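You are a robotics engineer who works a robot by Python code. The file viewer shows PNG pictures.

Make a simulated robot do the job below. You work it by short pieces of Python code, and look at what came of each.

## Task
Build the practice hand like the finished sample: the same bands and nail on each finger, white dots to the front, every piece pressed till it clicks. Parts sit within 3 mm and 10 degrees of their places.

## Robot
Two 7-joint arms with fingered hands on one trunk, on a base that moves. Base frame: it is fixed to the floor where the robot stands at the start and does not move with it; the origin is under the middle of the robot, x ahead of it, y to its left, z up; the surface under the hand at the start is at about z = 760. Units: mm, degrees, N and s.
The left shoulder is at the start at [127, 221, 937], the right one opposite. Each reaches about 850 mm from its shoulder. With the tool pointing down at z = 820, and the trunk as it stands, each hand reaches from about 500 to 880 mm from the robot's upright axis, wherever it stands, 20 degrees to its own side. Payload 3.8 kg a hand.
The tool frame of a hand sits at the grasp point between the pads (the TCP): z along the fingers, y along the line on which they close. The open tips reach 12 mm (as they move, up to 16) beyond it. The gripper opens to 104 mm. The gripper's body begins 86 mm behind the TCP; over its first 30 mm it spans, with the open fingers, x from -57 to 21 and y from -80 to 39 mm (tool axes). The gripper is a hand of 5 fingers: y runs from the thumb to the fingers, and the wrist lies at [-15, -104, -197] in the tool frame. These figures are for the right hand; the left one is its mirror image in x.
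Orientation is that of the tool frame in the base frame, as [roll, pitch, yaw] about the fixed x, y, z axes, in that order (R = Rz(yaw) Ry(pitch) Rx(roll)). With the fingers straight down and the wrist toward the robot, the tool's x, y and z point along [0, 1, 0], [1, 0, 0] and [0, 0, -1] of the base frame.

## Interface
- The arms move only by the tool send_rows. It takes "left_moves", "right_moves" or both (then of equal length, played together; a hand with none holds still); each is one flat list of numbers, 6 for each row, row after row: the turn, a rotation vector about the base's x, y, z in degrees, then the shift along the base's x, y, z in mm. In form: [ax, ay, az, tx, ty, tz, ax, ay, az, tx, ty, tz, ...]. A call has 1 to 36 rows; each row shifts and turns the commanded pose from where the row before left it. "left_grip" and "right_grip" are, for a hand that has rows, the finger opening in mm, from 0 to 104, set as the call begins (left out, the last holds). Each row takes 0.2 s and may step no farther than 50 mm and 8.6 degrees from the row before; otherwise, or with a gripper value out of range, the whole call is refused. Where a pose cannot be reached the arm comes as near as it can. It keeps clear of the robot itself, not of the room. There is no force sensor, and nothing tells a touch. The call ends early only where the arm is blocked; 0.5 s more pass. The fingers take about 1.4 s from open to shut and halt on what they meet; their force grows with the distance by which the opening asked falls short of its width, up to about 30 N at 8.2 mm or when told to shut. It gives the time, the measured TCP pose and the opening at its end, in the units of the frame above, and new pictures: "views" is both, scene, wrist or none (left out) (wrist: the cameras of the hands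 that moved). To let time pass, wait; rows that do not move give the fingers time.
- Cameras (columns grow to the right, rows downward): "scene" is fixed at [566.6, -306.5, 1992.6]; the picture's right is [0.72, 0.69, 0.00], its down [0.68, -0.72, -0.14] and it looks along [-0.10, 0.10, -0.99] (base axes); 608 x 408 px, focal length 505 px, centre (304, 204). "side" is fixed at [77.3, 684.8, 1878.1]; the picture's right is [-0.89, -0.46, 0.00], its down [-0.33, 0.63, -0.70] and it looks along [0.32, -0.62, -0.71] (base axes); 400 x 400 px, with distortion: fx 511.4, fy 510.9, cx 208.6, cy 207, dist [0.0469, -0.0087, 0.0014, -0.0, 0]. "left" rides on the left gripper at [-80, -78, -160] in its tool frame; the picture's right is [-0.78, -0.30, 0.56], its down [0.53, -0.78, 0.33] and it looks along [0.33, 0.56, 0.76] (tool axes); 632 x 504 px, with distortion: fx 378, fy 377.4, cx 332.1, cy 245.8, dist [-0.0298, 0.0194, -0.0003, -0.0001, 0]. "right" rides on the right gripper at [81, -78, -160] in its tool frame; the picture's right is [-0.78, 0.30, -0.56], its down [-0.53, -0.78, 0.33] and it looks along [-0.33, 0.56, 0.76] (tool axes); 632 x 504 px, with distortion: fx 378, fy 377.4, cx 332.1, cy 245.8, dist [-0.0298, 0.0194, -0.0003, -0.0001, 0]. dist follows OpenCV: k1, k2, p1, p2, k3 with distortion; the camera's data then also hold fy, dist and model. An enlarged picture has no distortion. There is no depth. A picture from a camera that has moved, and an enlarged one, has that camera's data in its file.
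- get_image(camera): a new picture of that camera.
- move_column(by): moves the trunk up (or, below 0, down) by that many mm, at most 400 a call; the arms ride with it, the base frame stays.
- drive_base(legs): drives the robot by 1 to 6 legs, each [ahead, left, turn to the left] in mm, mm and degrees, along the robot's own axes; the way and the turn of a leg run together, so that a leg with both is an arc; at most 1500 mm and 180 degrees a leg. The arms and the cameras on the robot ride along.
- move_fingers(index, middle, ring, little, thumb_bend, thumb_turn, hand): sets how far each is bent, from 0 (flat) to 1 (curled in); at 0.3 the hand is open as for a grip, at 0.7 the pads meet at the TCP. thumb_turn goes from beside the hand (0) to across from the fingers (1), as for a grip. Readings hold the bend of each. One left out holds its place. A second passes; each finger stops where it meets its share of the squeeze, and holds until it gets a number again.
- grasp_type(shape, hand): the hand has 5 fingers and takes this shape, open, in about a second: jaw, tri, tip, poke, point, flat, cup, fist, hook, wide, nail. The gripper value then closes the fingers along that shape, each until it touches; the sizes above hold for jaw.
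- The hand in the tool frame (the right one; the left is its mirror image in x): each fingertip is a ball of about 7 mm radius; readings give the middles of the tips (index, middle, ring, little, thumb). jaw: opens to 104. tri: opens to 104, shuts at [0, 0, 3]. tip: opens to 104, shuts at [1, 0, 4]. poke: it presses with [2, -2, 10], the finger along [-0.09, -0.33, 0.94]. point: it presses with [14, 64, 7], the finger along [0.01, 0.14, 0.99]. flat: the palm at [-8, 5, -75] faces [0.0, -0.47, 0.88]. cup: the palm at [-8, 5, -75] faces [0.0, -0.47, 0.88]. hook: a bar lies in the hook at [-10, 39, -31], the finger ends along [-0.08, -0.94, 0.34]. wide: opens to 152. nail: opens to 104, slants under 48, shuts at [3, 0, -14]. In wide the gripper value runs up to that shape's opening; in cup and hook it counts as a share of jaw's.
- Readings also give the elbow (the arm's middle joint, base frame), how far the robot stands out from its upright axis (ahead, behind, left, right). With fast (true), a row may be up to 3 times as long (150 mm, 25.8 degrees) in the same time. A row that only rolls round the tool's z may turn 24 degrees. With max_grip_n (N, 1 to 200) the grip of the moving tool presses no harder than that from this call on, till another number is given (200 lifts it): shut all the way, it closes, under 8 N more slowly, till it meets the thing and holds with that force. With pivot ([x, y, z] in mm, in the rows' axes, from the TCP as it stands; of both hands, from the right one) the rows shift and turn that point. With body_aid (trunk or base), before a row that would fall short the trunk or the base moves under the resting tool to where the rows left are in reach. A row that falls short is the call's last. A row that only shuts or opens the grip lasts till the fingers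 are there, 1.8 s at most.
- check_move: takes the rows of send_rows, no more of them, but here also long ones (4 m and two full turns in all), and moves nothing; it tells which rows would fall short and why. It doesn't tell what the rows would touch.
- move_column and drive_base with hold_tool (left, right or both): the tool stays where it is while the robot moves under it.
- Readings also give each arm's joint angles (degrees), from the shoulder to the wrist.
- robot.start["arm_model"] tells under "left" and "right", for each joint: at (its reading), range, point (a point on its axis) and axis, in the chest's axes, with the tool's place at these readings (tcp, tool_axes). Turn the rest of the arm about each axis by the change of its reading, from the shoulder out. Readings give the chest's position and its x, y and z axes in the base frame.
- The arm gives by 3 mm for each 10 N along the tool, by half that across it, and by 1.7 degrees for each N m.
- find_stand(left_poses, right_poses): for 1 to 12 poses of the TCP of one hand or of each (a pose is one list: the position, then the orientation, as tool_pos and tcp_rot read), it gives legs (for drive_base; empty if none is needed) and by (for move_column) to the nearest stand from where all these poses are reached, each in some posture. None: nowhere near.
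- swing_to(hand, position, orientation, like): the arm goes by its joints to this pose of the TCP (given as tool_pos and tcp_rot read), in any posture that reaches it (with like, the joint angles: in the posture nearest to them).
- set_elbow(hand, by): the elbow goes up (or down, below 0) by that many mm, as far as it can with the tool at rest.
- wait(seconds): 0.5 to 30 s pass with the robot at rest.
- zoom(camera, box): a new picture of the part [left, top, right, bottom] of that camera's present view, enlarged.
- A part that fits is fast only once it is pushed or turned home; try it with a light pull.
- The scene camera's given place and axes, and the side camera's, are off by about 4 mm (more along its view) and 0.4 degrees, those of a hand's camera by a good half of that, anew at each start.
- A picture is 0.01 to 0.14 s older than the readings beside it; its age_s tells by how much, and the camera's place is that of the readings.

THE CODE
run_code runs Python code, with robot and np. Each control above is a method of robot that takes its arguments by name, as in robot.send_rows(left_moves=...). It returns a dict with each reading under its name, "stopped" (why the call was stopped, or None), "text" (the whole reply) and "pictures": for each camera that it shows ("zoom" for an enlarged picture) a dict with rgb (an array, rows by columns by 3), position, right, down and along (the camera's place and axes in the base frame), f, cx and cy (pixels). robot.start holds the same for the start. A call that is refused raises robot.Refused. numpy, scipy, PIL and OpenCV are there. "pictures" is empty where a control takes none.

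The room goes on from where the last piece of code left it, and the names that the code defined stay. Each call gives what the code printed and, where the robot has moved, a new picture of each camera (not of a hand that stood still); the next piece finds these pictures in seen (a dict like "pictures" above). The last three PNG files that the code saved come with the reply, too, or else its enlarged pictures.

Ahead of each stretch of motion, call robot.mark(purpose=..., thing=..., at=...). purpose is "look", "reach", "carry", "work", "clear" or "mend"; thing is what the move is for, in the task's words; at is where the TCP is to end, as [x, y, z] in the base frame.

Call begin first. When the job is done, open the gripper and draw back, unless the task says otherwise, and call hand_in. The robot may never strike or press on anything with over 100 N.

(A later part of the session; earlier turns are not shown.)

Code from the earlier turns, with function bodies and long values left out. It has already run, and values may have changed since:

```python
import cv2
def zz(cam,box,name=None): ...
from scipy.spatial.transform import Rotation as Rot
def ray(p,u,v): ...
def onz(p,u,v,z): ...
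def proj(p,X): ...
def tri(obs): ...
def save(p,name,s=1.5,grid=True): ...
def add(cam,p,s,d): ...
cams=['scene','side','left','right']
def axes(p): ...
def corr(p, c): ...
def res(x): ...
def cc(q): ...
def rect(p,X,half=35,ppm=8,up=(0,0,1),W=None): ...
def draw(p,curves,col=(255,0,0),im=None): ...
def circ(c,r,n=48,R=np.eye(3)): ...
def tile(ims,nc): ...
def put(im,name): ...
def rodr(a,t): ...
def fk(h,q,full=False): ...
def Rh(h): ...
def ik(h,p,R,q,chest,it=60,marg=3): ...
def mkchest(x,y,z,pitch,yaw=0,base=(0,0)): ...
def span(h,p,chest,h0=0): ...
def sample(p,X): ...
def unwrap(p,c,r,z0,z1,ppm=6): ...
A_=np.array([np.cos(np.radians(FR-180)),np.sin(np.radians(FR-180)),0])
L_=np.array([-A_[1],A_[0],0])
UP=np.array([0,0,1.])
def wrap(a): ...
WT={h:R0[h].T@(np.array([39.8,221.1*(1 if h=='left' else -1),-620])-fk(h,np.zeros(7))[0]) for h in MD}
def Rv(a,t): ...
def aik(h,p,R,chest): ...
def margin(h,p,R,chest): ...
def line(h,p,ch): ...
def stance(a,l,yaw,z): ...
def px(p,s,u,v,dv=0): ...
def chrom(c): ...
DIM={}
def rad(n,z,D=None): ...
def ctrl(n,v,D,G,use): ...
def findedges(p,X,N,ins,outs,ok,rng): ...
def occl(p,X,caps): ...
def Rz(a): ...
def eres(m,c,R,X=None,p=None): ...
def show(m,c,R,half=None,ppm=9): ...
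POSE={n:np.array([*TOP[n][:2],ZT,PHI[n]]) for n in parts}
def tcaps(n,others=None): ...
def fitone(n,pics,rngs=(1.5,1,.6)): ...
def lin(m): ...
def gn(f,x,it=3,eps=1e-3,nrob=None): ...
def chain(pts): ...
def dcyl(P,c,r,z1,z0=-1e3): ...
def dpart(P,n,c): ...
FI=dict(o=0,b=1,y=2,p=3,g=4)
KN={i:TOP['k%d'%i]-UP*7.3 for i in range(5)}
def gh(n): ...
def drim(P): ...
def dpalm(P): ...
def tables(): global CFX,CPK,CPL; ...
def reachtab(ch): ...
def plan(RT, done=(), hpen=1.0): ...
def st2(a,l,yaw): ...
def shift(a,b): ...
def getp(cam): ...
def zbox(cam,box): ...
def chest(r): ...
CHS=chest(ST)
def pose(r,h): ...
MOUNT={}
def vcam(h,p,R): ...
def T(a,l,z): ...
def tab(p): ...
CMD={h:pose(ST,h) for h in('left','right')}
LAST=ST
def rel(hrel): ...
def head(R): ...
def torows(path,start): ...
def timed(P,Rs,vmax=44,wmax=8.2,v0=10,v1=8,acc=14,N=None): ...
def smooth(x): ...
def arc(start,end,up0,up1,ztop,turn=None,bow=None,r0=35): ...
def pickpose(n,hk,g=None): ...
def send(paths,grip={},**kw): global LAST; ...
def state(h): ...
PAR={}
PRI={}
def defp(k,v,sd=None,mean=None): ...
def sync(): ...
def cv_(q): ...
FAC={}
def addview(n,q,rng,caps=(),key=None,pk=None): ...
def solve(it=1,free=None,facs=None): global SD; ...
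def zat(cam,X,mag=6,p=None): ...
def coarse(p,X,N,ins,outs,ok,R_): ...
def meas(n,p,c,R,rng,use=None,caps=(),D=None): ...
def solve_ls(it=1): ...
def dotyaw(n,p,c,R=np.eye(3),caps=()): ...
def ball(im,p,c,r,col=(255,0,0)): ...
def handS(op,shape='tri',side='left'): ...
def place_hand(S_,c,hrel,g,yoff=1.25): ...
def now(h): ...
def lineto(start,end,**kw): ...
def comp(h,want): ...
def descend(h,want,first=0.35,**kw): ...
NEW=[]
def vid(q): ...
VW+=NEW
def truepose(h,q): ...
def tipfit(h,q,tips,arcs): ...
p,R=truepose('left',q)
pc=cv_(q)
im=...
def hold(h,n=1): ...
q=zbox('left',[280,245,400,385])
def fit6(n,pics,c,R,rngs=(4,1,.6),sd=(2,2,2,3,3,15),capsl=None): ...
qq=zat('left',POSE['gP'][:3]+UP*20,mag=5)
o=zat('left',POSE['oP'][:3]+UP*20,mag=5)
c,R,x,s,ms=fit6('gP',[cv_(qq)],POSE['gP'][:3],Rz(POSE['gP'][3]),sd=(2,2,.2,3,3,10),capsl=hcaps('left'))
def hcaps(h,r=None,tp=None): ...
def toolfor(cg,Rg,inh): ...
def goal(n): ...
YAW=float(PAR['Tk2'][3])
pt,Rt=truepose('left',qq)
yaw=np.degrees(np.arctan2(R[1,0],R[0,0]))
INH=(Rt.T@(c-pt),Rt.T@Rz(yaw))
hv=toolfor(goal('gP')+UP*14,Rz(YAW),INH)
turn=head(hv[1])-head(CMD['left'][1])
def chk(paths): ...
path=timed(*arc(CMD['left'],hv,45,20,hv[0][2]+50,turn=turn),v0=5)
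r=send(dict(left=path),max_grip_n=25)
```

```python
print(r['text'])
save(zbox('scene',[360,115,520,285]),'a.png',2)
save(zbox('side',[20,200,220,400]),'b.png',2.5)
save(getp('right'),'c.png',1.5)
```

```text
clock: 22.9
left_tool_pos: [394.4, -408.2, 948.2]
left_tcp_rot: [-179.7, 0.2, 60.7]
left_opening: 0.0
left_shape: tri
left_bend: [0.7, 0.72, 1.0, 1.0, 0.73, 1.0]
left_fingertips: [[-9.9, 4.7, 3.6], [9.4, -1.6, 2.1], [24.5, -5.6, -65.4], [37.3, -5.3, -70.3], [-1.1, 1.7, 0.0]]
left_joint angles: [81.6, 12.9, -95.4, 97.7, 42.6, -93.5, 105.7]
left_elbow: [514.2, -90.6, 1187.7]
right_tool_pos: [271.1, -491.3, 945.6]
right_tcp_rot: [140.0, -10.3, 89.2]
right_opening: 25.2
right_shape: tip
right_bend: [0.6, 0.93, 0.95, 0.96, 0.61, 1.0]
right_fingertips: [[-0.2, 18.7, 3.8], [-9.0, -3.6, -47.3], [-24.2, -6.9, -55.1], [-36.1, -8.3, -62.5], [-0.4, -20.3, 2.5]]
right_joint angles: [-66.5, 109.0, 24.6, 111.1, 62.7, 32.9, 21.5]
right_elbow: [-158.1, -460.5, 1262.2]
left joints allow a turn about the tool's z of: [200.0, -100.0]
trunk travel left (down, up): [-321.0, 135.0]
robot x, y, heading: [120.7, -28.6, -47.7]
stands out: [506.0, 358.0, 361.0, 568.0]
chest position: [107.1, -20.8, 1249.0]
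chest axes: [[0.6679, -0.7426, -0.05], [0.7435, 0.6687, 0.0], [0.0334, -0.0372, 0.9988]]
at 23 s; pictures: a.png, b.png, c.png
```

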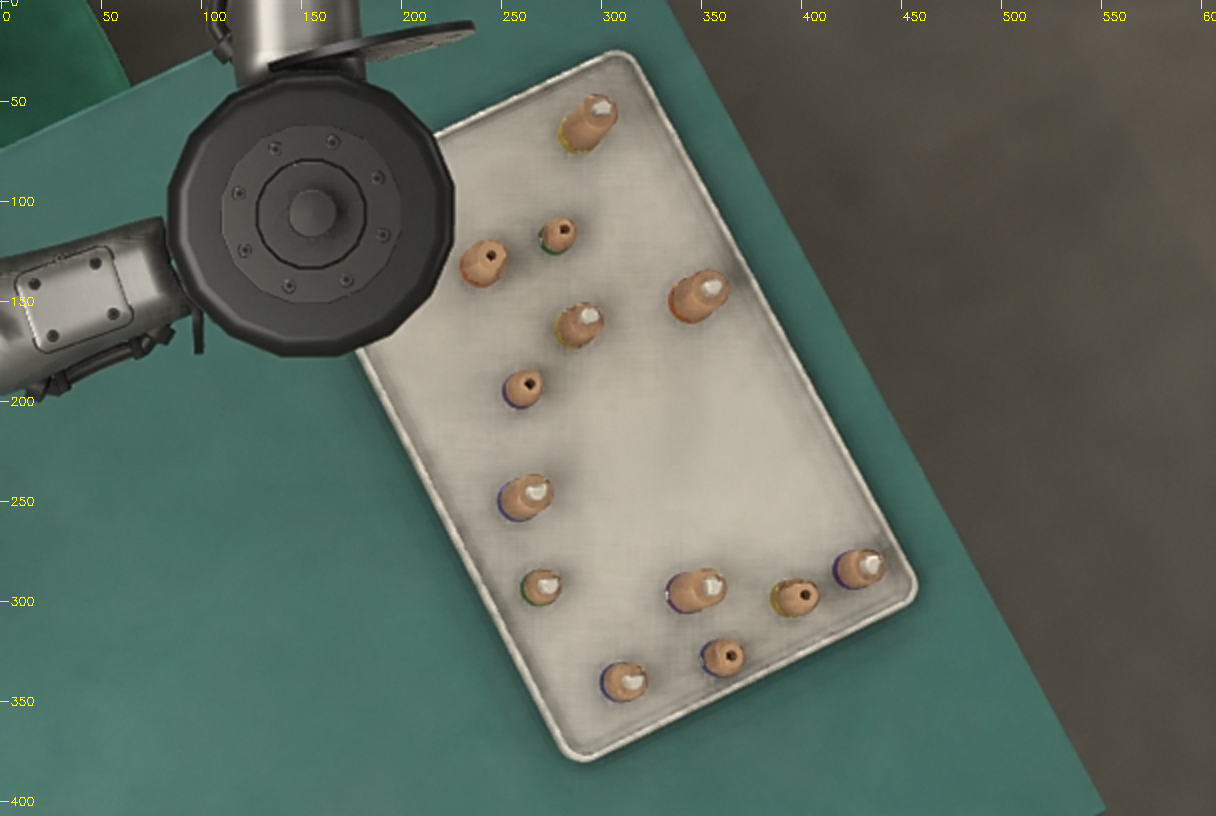

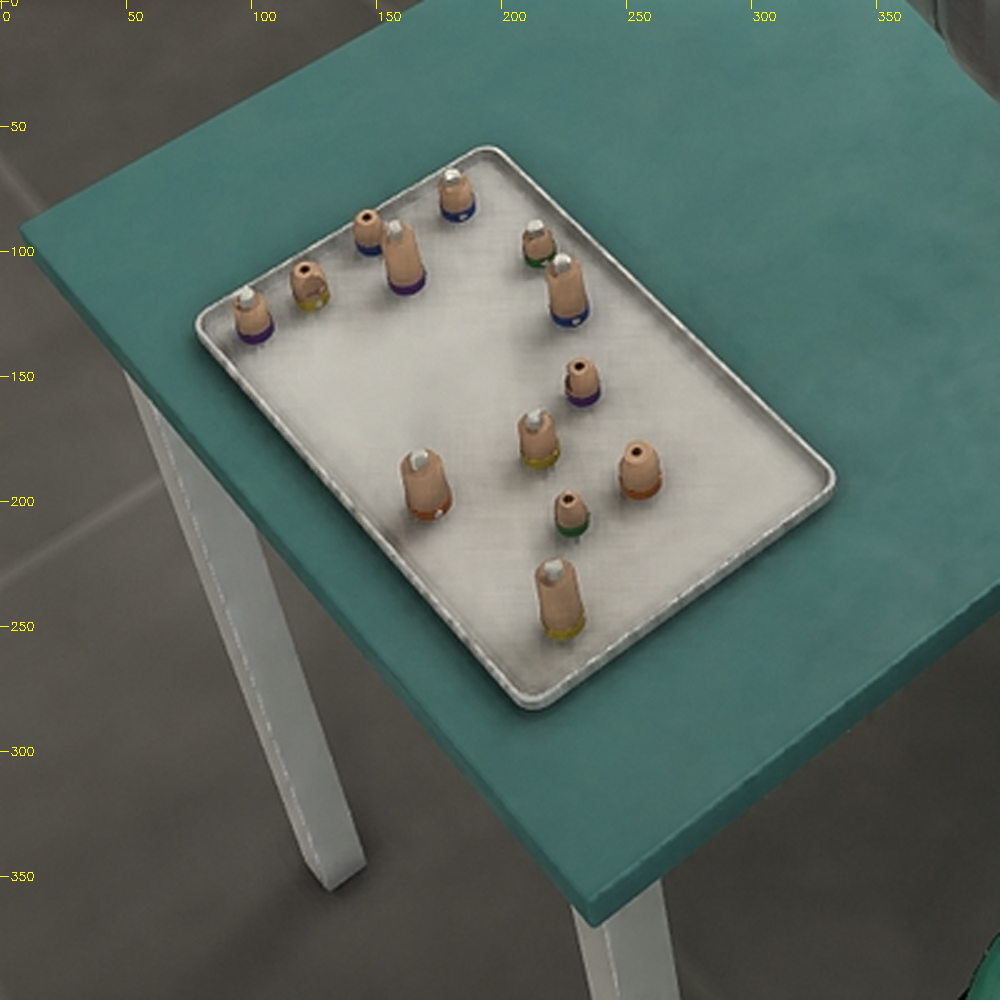

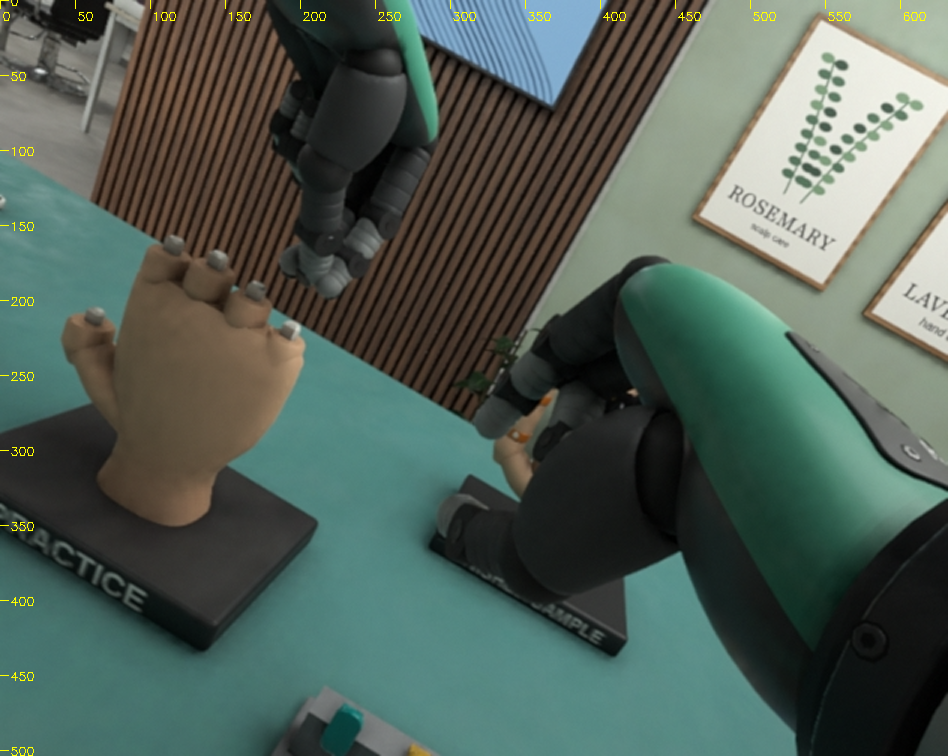

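```python
save(zbox('right',[130,0,330,210]),'a.png',1.6)
ims=[zbox('scene',b)['rgb'] for b in([0,0,304,204],[304,0,608,204],[0,204,304,408],[304,204,608,408])]
put(cv2.resize(tile(ims,2),None,fx=1.3,fy=1.3),'b.png')
ims=[zbox('side',b)['rgb'] for b in([0,0,200,200],[200,0,400,200],[0,200,200,400],[200,200,400,400])]
put(cv2.resize(tile(ims,2),None,fx=1.6,fy=1.6),'c.png')
```

```text
at 23 s; pictures: a.png, b.png, c.png
```

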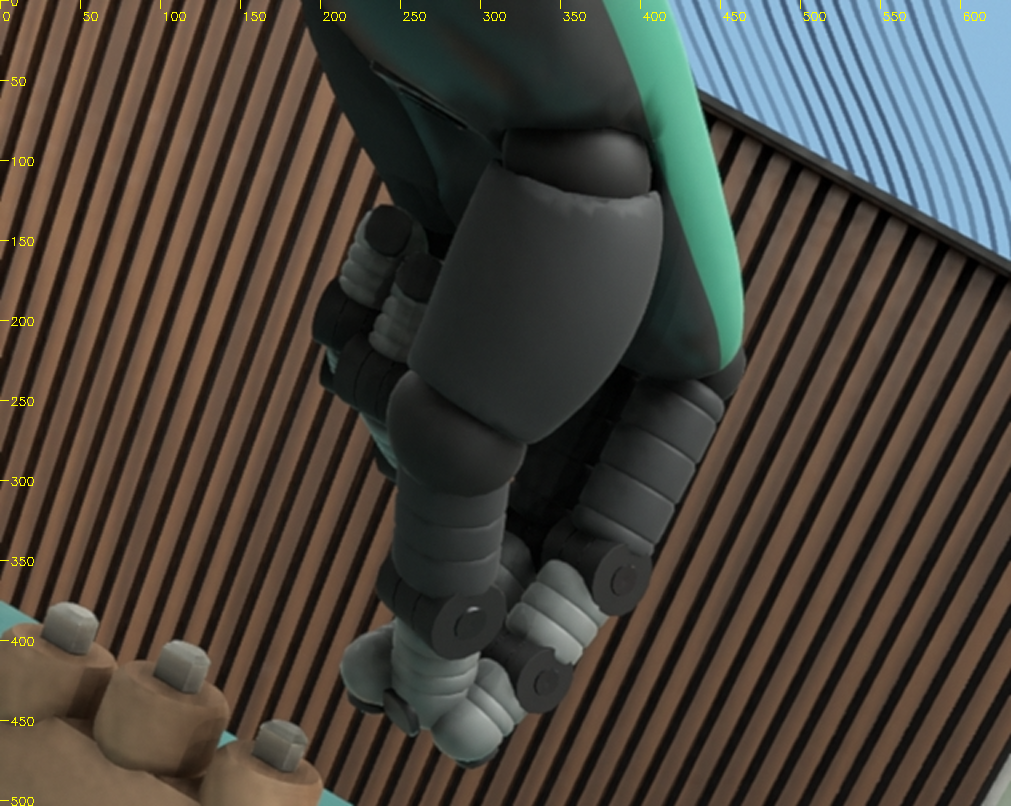

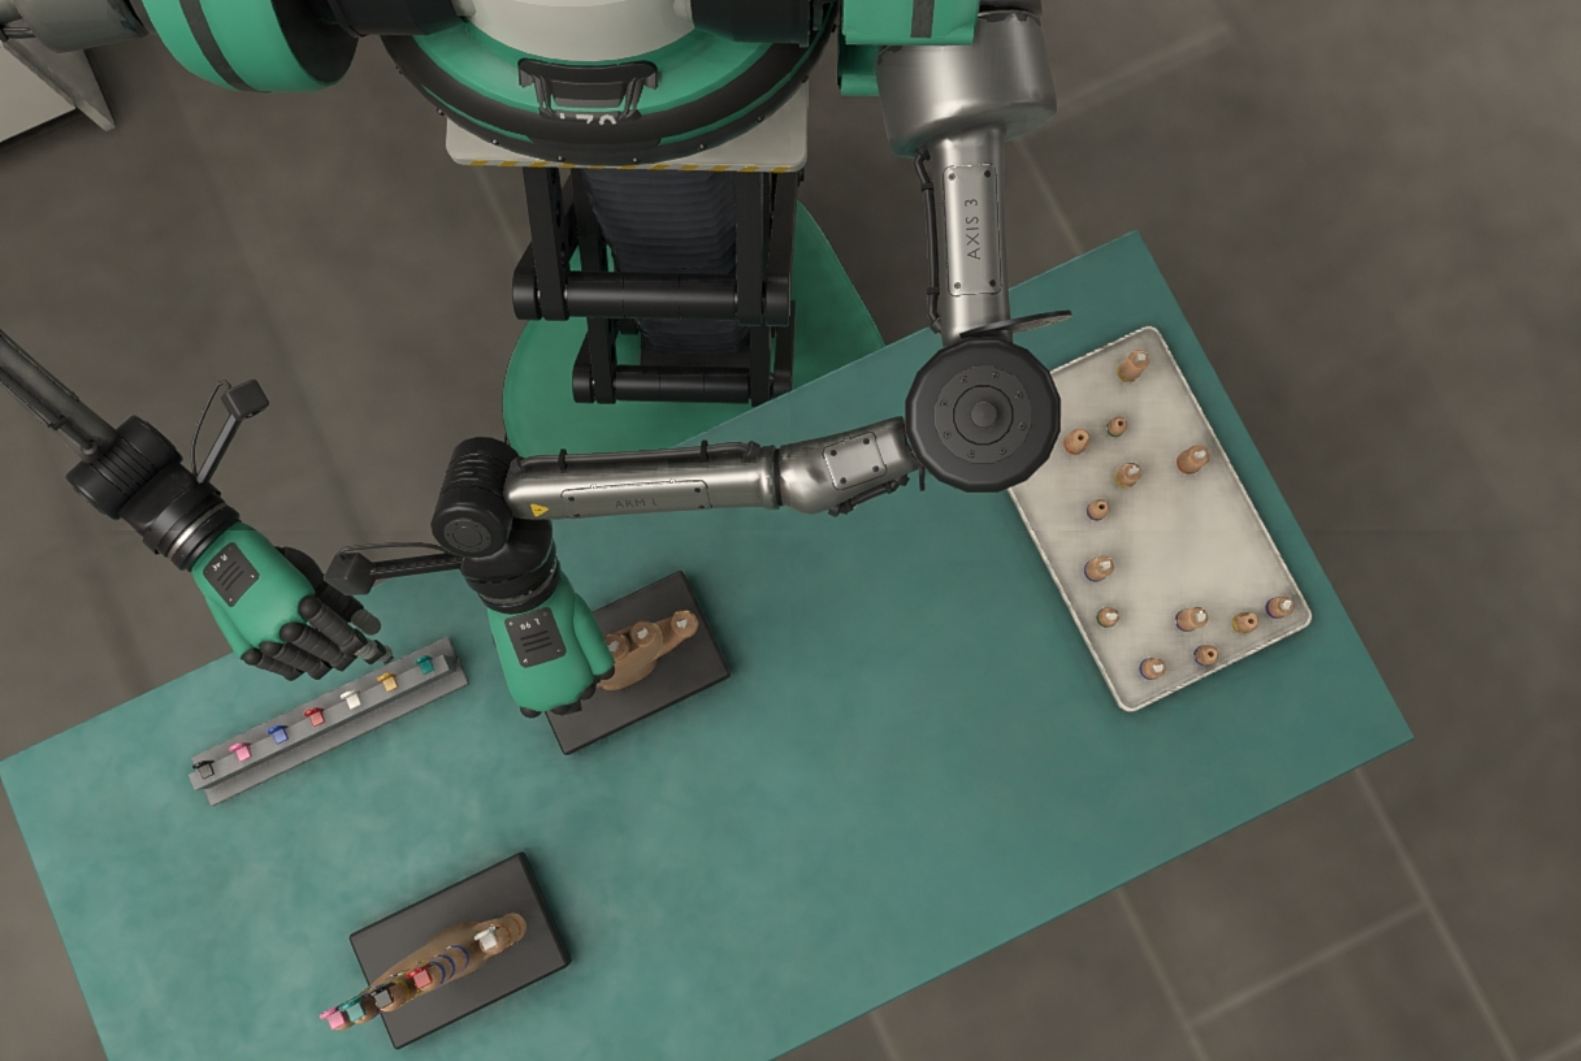

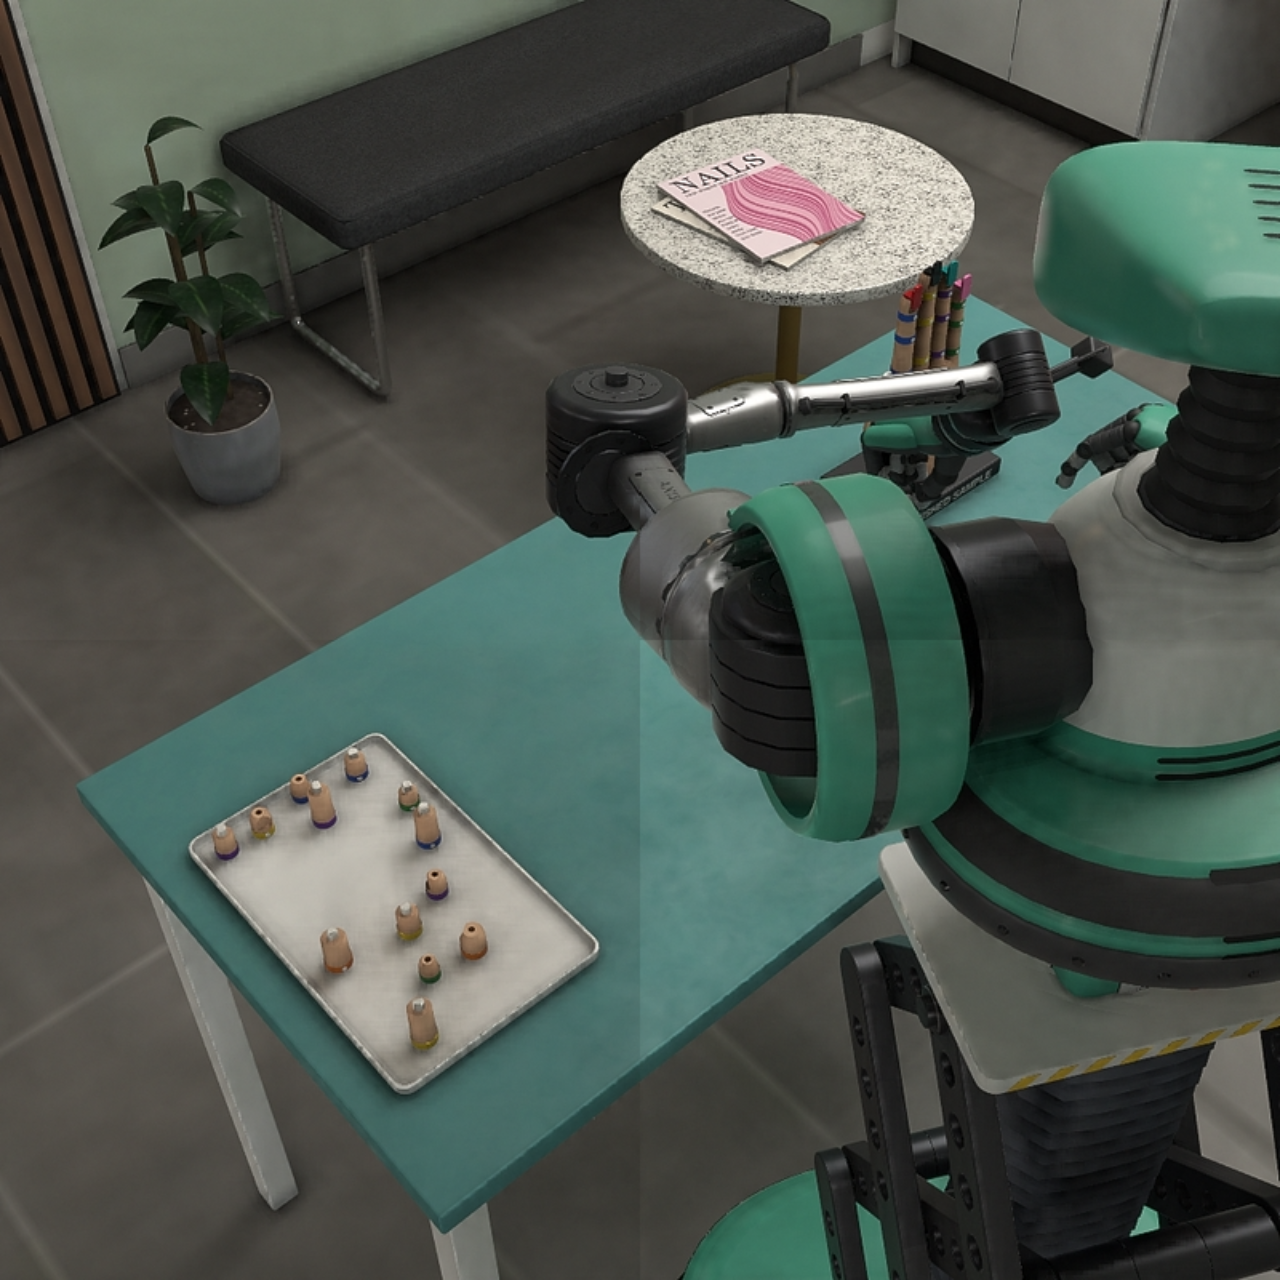

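```python
ims=[zbox('left',b)['rgb'] for b in([0,0,316,252],[316,0,632,252],[0,252,316,504],[316,252,632,504])]
put(cv2.resize(tile(ims,2),None,fx=1.2,fy=1.2),'a.png')
ims=[zbox('right',b)['rgb'] for b in([0,0,316,252],[316,0,632,252],[0,252,316,504],[316,252,632,504])]
put(cv2.resize(tile(ims,2),None,fx=1.2,fy=1.2),'b.png')
```

```text
at 23 s; pictures: a.png, b.png
```

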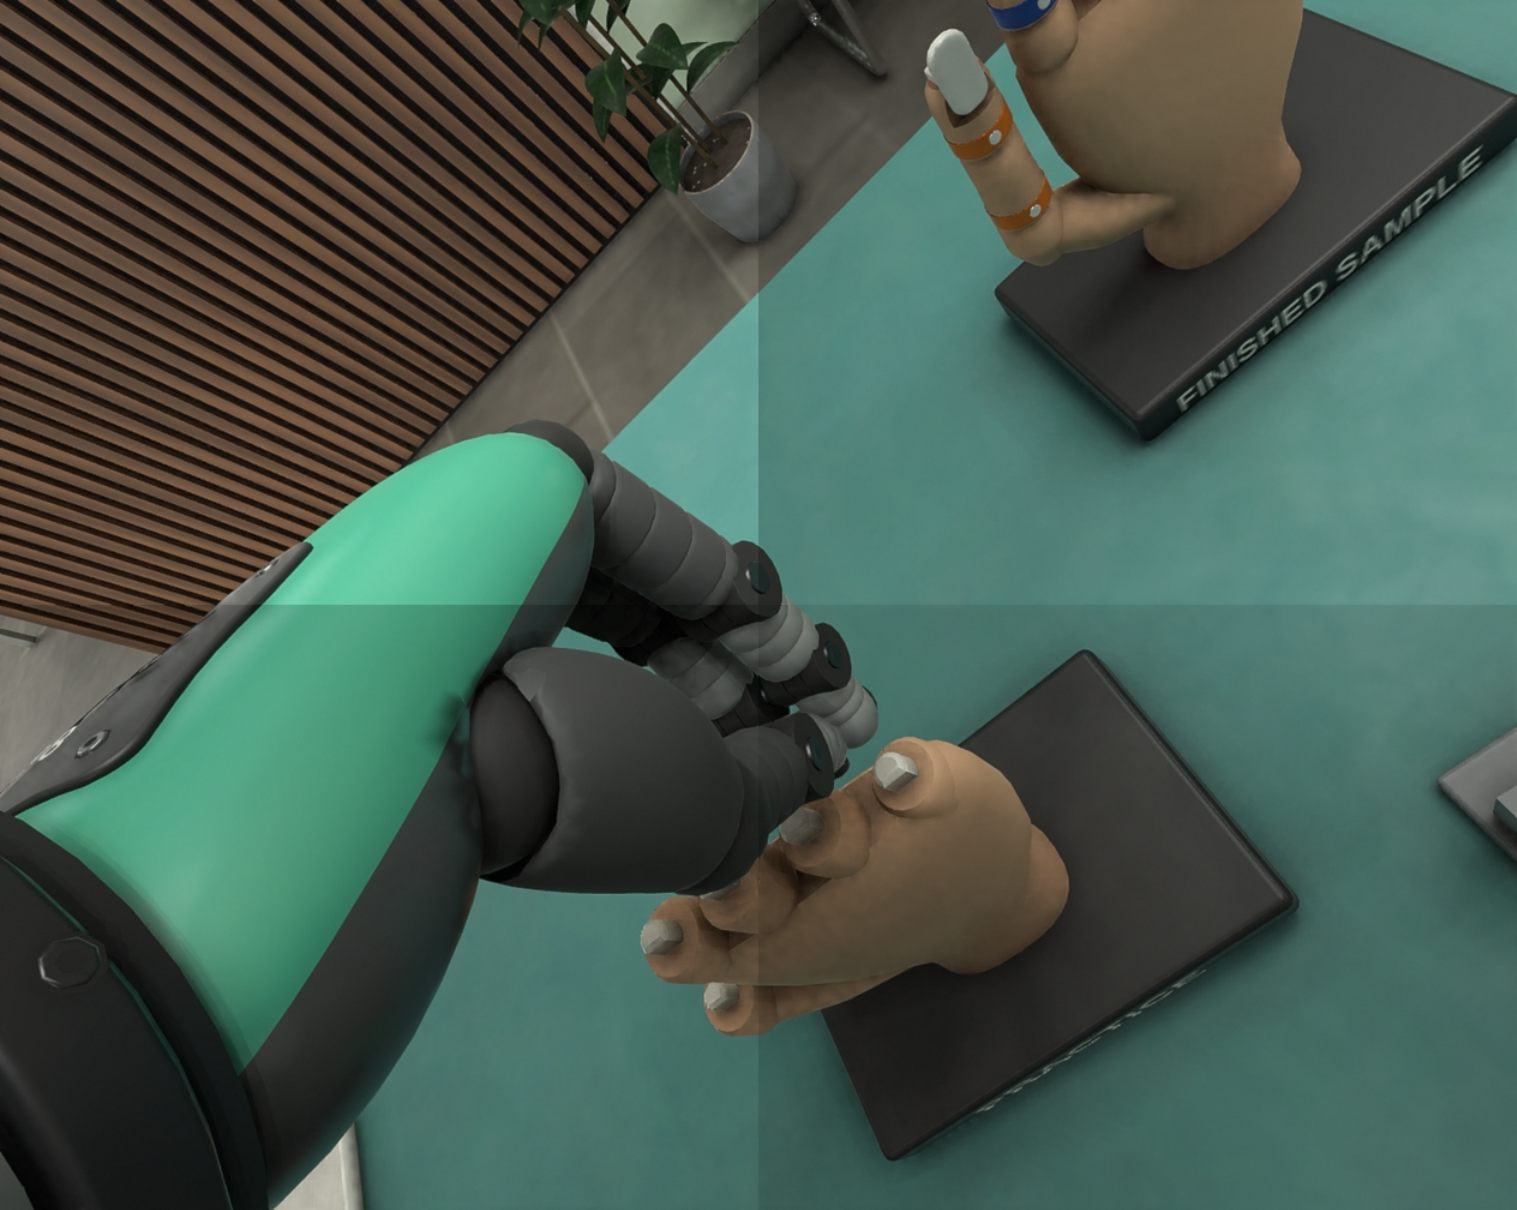

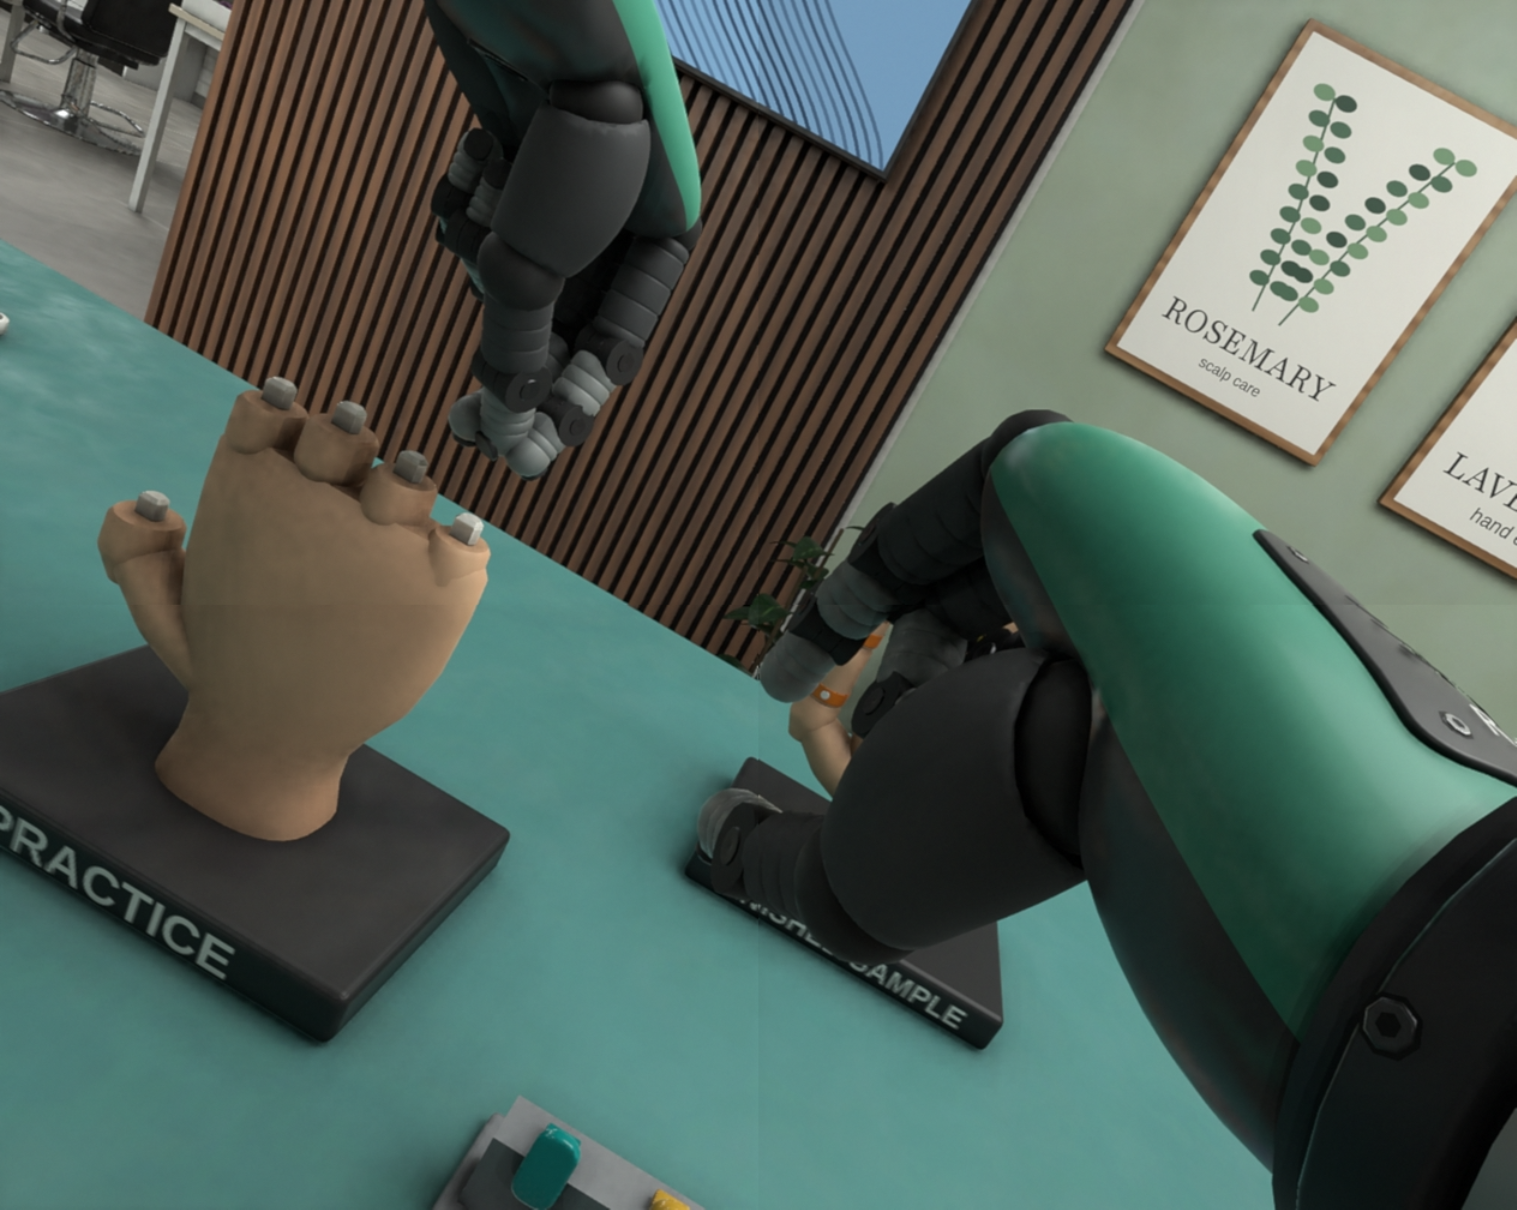

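```python
sc=getp('scene'); sd_=getp('side')
def ortho(p,z,a0,a1,l0,l1,ppm):
    aa,ll=np.meshgrid(np.arange(a1,a0,-1/ppm),np.arange(l1,l0,-1/ppm),indexing='ij'); X=aa[...,None]*A_+ll[...,None]*L_+z*UP
    uv=proj(p,X.reshape(-1,3)).reshape(*aa.shape,2).astype(np.float32); uv[((X-p['position'])@p['along']<0.45*np.linalg.norm(X-p['position'],axis=-1))]=-10
    return cv2.remap(p['rgb'],uv[...,0],uv[...,1],cv2.INTER_LINEAR)
ims=[ortho(cv_(p),763,330,930,-800,470,.6) for p in(sc,sd_,getp('left'),getp('right'))]
put(tile(ims,2),'a.png')
save(zbox('side',[270,80,380,190]),'b.png',2.2)
save(zbox('side',[0,250,260,400]),'c.png',2.5)
```

```text
at 23 s; pictures: a.png, b.png, c.png
```

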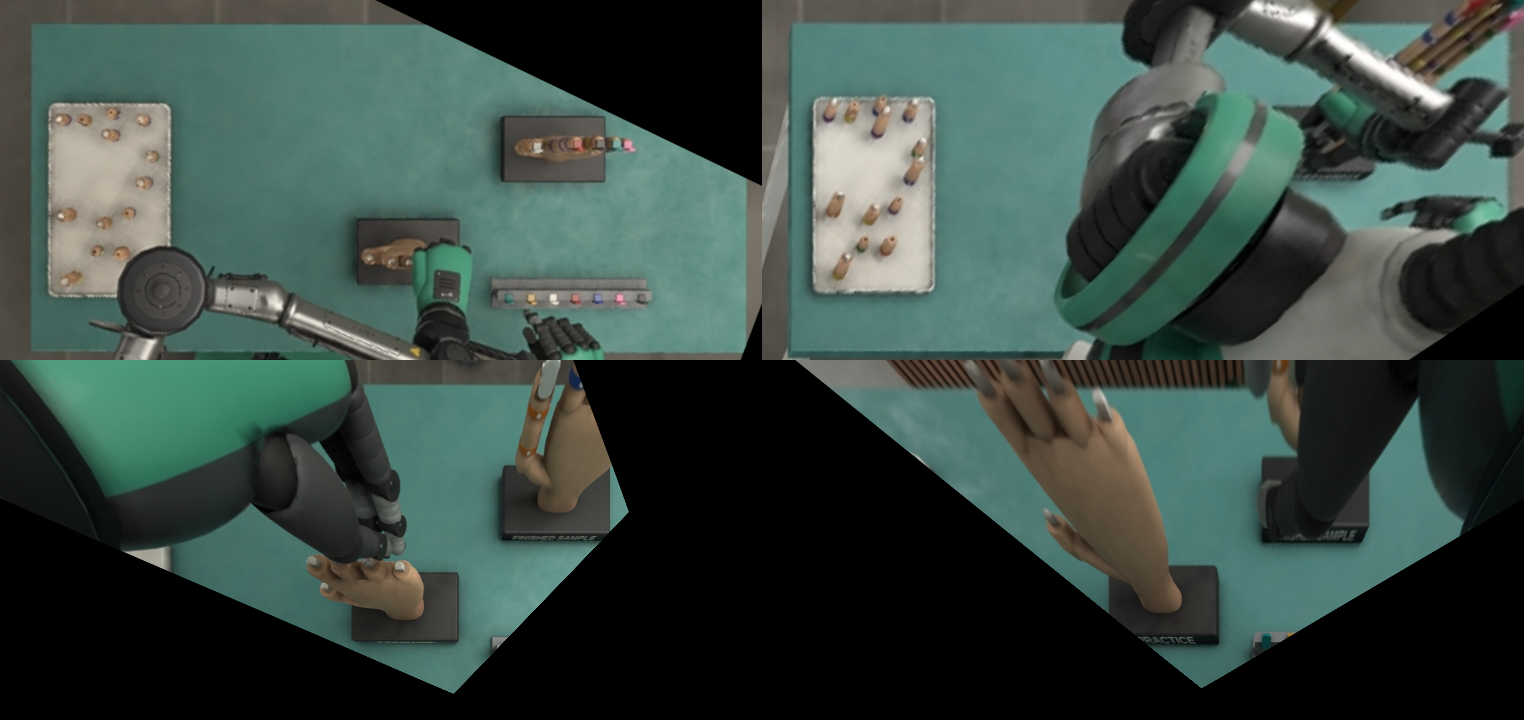

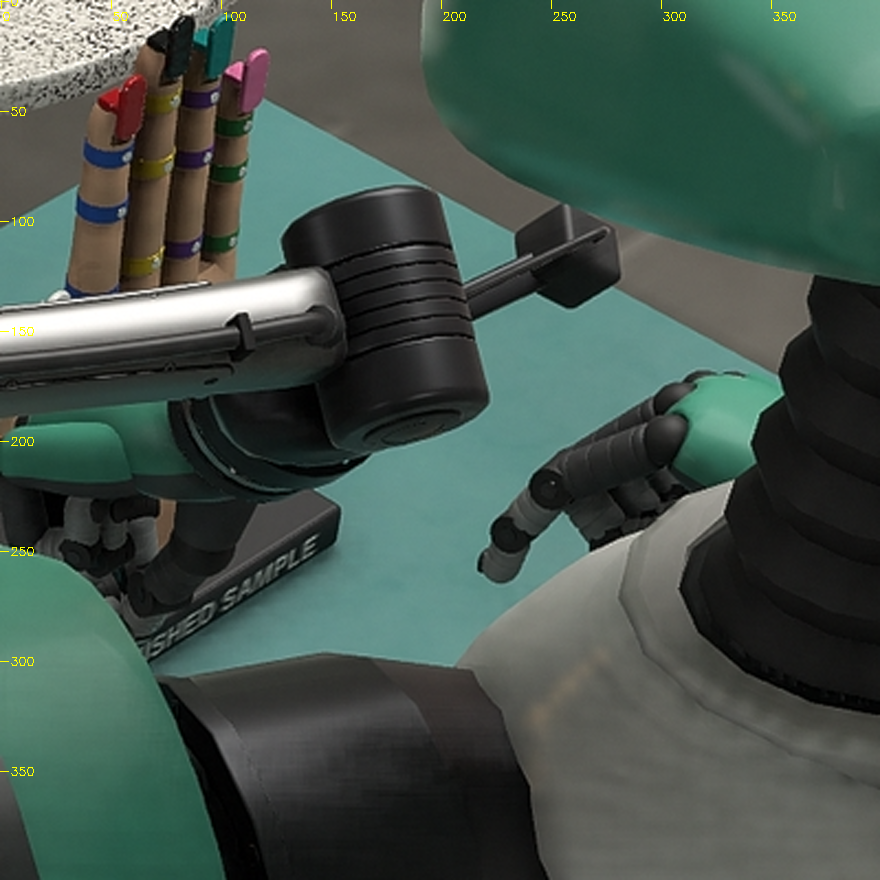

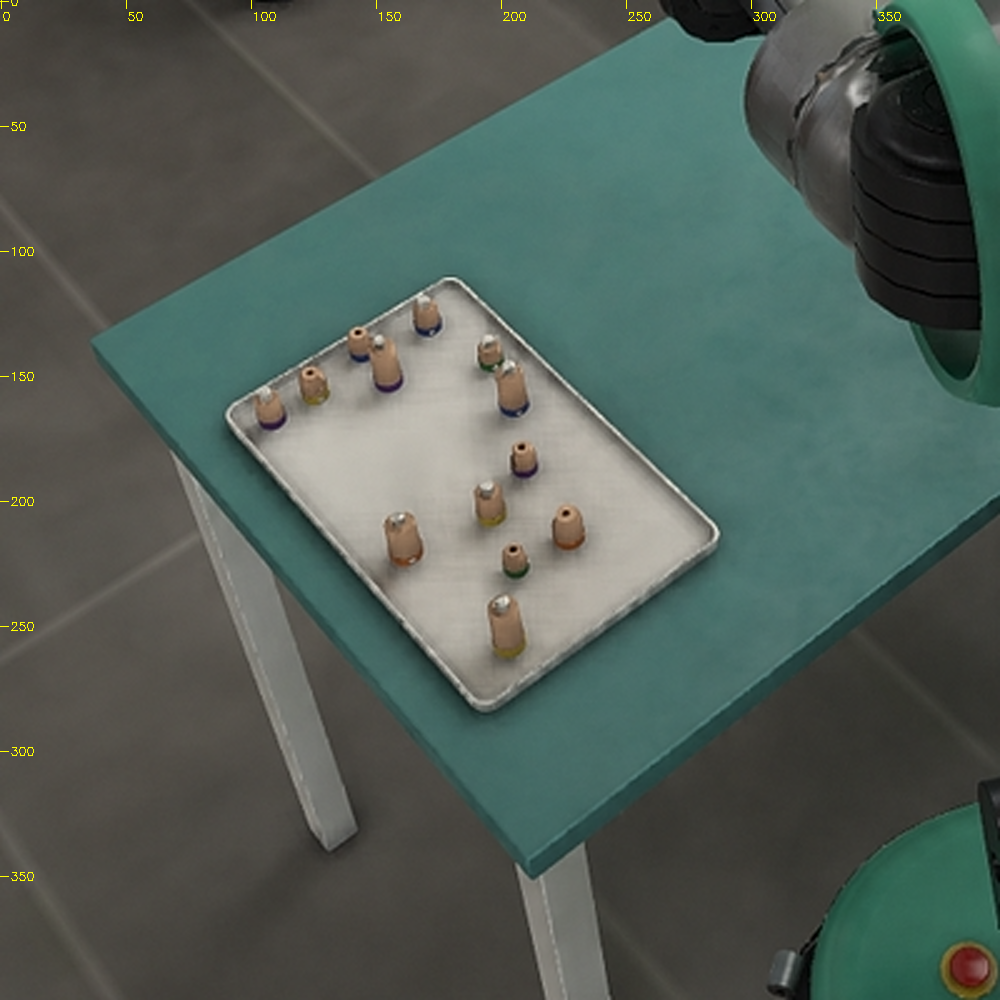

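```python
def ingest(items,rngs=(5,1,.6),full=True):
    """items: (name, picture, occluders). First find each new view's own shift, then refit all."""
    items=[i for i in items if i[1] is not None]
    for k,rng in enumerate(rngs):
        ms=[addview(n,q,rng,cp) for n,q,cp in items]; vs={vid(q) for n,q,cp in items}-{None}
        if k==0 and vs: solve(2,free=vs,facs={kk:(a,f,False) for kk,(a,f,r) in FAC.items() if vs&set(a)})
        else: e=solve(1,free=None if full else vs)
    for v in vs: print(v,PAR[v])
    VW.extend(items); return [meas(n,cv_(q),POSE[n][:3],Rz(POSE[n][3]),.5,caps=cp) for n,q,cp in items]
def sheet(ms,name='a.png',nc=5,ppm=7,half=28): put(tile([show(m,POSE[m['n']][:3],Rz(POSE[m['n']][3]),half,ppm) for m in ms],nc),name)
pl=getp('left'); pr=getp('right')
it=[('k%d'%i,zat('left',KN[i]+UP*3,p=pl),hcaps('left')) for i in(0,1,3,4)]+[('k%d'%i,zat('right',KN[i]+UP*3,p=pr),()) for i in range(5)]
ms=ingest(it); sheet(ms,half=12,ppm=9)
for i in range(5): print(i,tab(KN[i]),PAR['Tk%d'%i][3],SD['Tk%d'%i])
print(PAR['left'],PAR['right'])
pk=pickpose('oP',-14); hov=(pk[0]+UP*40,pk[1])
path=timed(*arc(CMD['left'],hov,15,20,980,turn=-14-head(CMD['left'][1]))); assert chk(dict(left=path))
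robot.mark(purpose='reach',thing='orange base piece',at=[float(x) for x in pk[0]])
r=send(dict(left=path),dict(left=31),max_grip_n=6)
ims=[zbox('scene',b)['rgb'] for b in([0,0,304,204],[304,0,608,204],[0,204,304,408],[304,204,608,408])]
put(cv2.resize(tile(ims,2),None,fx=1.3,fy=1.3),'b.png')
ims=[zbox('side',b)['rgb'] for b in([0,0,200,200],[200,0,400,200],[0,200,200,400],[200,200,400,400])]
put(cv2.resize(tile(ims,2),None,fx=1.6,fy=1.6),'c.png')
```

```text
Vright[ 108.8 -422.1 1030. ] [ 0.29 -0.34  0.58  0.    0.03  0.01]
Vleft[ 287.3 -441.1 1109.4] [-0.19  0.87  0.09 -0.02 -0.01 -0.02]
0 [ 514.03 -139.91  857.72] 159.14467257518504 [0.6  0.61 1.04 0.32]
1 [ 513.92 -170.42  917.63] 159.14523897717743 [0.62 0.61 1.03 0.32]
2 [ 513.88 -195.39  922.63] 159.14506509843474 [0.64 0.63 1.02 0.3 ]
3 [ 513.82 -220.35  918.64] 159.14315877837805 [0.66 0.64 1.02 0.32]
4 [ 513.79 -245.32  909.62] 159.1439877230593 [0.68 0.66 1.02 0.32]
[ 0.81  0.43 -0.29  0.06 -0.19  0.03] [ 1.72  1.84 -1.51 -0.26 -0.11 -0.02]
left hand would fall short: row 8, 9, 10, 11, 12, 13, 14 (row 8: joint 4 at its end (1 is at the shoulder); short by 19.0 mm and 0.0 degrees; another posture of the arm reaches the last pose; with body_aid the robot looks for a place from which the rows are in reach)
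left fingertips at the last pose, as now bent (base frame): [[659.0, 119.0, 830.0], [665.0, 137.0, 832.0], [670.0, 153.0, 899.0], [677.0, 163.0, 905.0], [661.0, 127.0, 834.0]]
Traceback (most recent call last):
  File "code43", line 18, in <module>
    path=timed(*arc(CMD['left'],hov,15,20,980,turn=-14-head(CMD['left'][1]))); assert chk(dict(left=path))
                                                                                      ~~~^^^^^^^^^^^^^^^^^
AssertionError
at 23 s; pictures: scene, side, a.png
```

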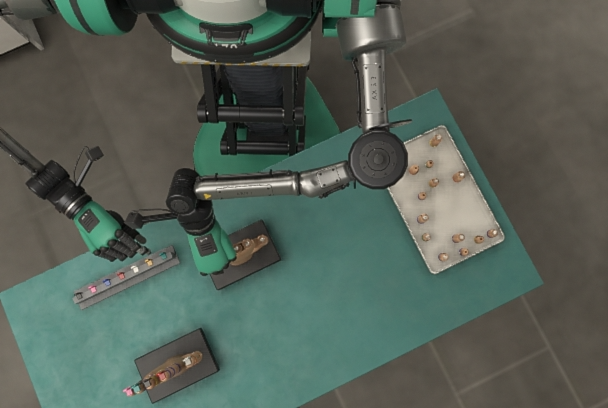

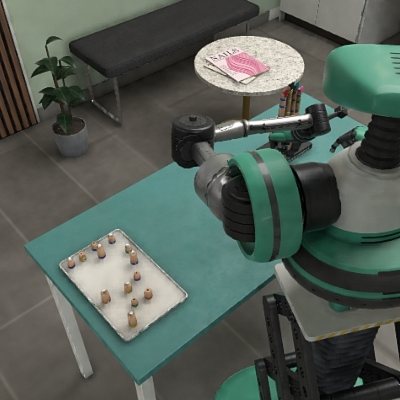

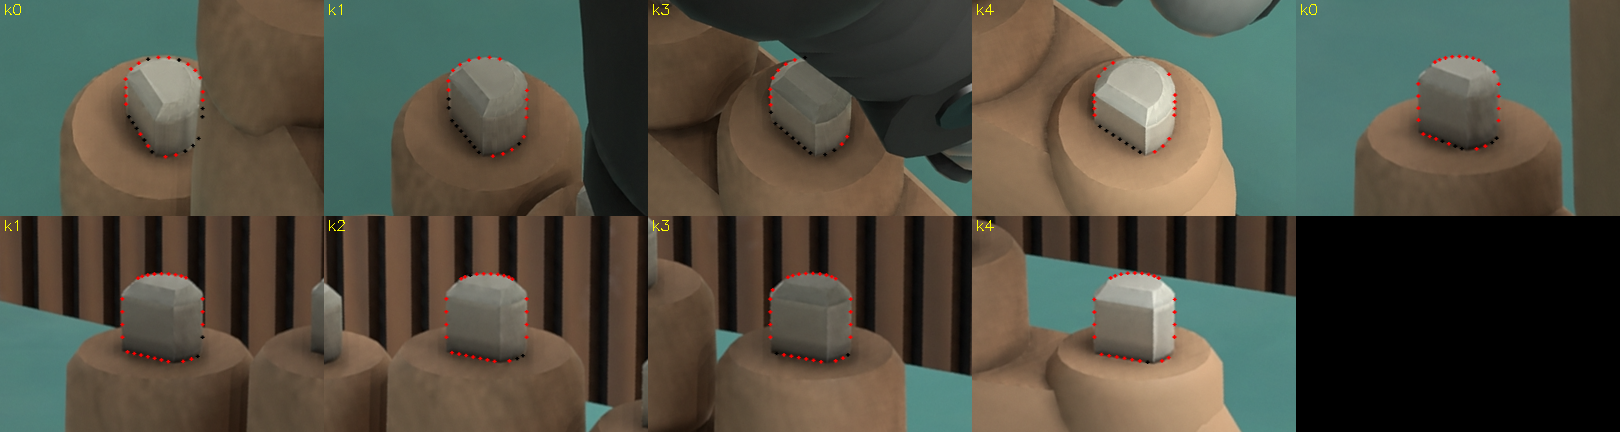

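```python
def quiet(paths): return robot.check_move(**{h+'_moves':torows(p,CMD[h]) for h,p in paths.items()})['text']
def wristd(h,path):
    sh=CHS[0]+CHS[1]@[39.6,221.1*(1 if h=='left' else -1),0]; return np.array([np.linalg.norm(p+R@WT[h]-sh) for p,R in path])
def route(h,end,up0,up1,ztop,turn=None,**kw):
    for b in(0,30,60,90,120,150):
        path=timed(*arc(CMD[h],end,up0,up1,ztop,turn=turn,bow=b*A_),**kw); d=wristd(h,path)
        if d.min()<min(295,d[0]-2,d[-1]-2): continue
        t=quiet({h:path})
        if t.startswith('every row'): print('route bow',b,'rows',len(path),'wrist',d.min().round(),d.max().round()); return path
        print(b,t.split('\n')[0])
    raise RuntimeError('no route')
path=route('left',hov,15,20,980,turn=-14-head(CMD['left'][1]))
robot.mark(purpose='reach',thing='orange base piece',at=[float(x) for x in pk[0]])
r=send(dict(left=path),dict(left=31),max_grip_n=6)
def survey():
    ims=[zbox('scene',b)['rgb'] for b in([0,0,304,204],[304,0,608,204],[0,204,304,408],[304,204,608,408])]
    put(cv2.resize(tile(ims,2),None,fx=1.3,fy=1.3),'b.png')
    ims=[zbox('side',b)['rgb'] for b in([0,0,200,200],[200,0,400,200],[0,200,200,400],[200,200,400,400])]
    put(cv2.resize(tile(ims,2),None,fx=1.6,fy=1.6),'c.png')
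survey()
```

```text
route bow 90 rows 19 wrist 301.0 450.0
left t 27.2 tab [572.24 354.77 832.9 ] head -14.1 err [-1.17  1.3  -0.31] rot [-0.12 -0.07 -0.1 ] open 31.1 q [  83.  121. -125.  118.   35.  -16.   48.] chest z 1250.1
at 27 s; pictures: scene, left, side, b.png, c.png
```

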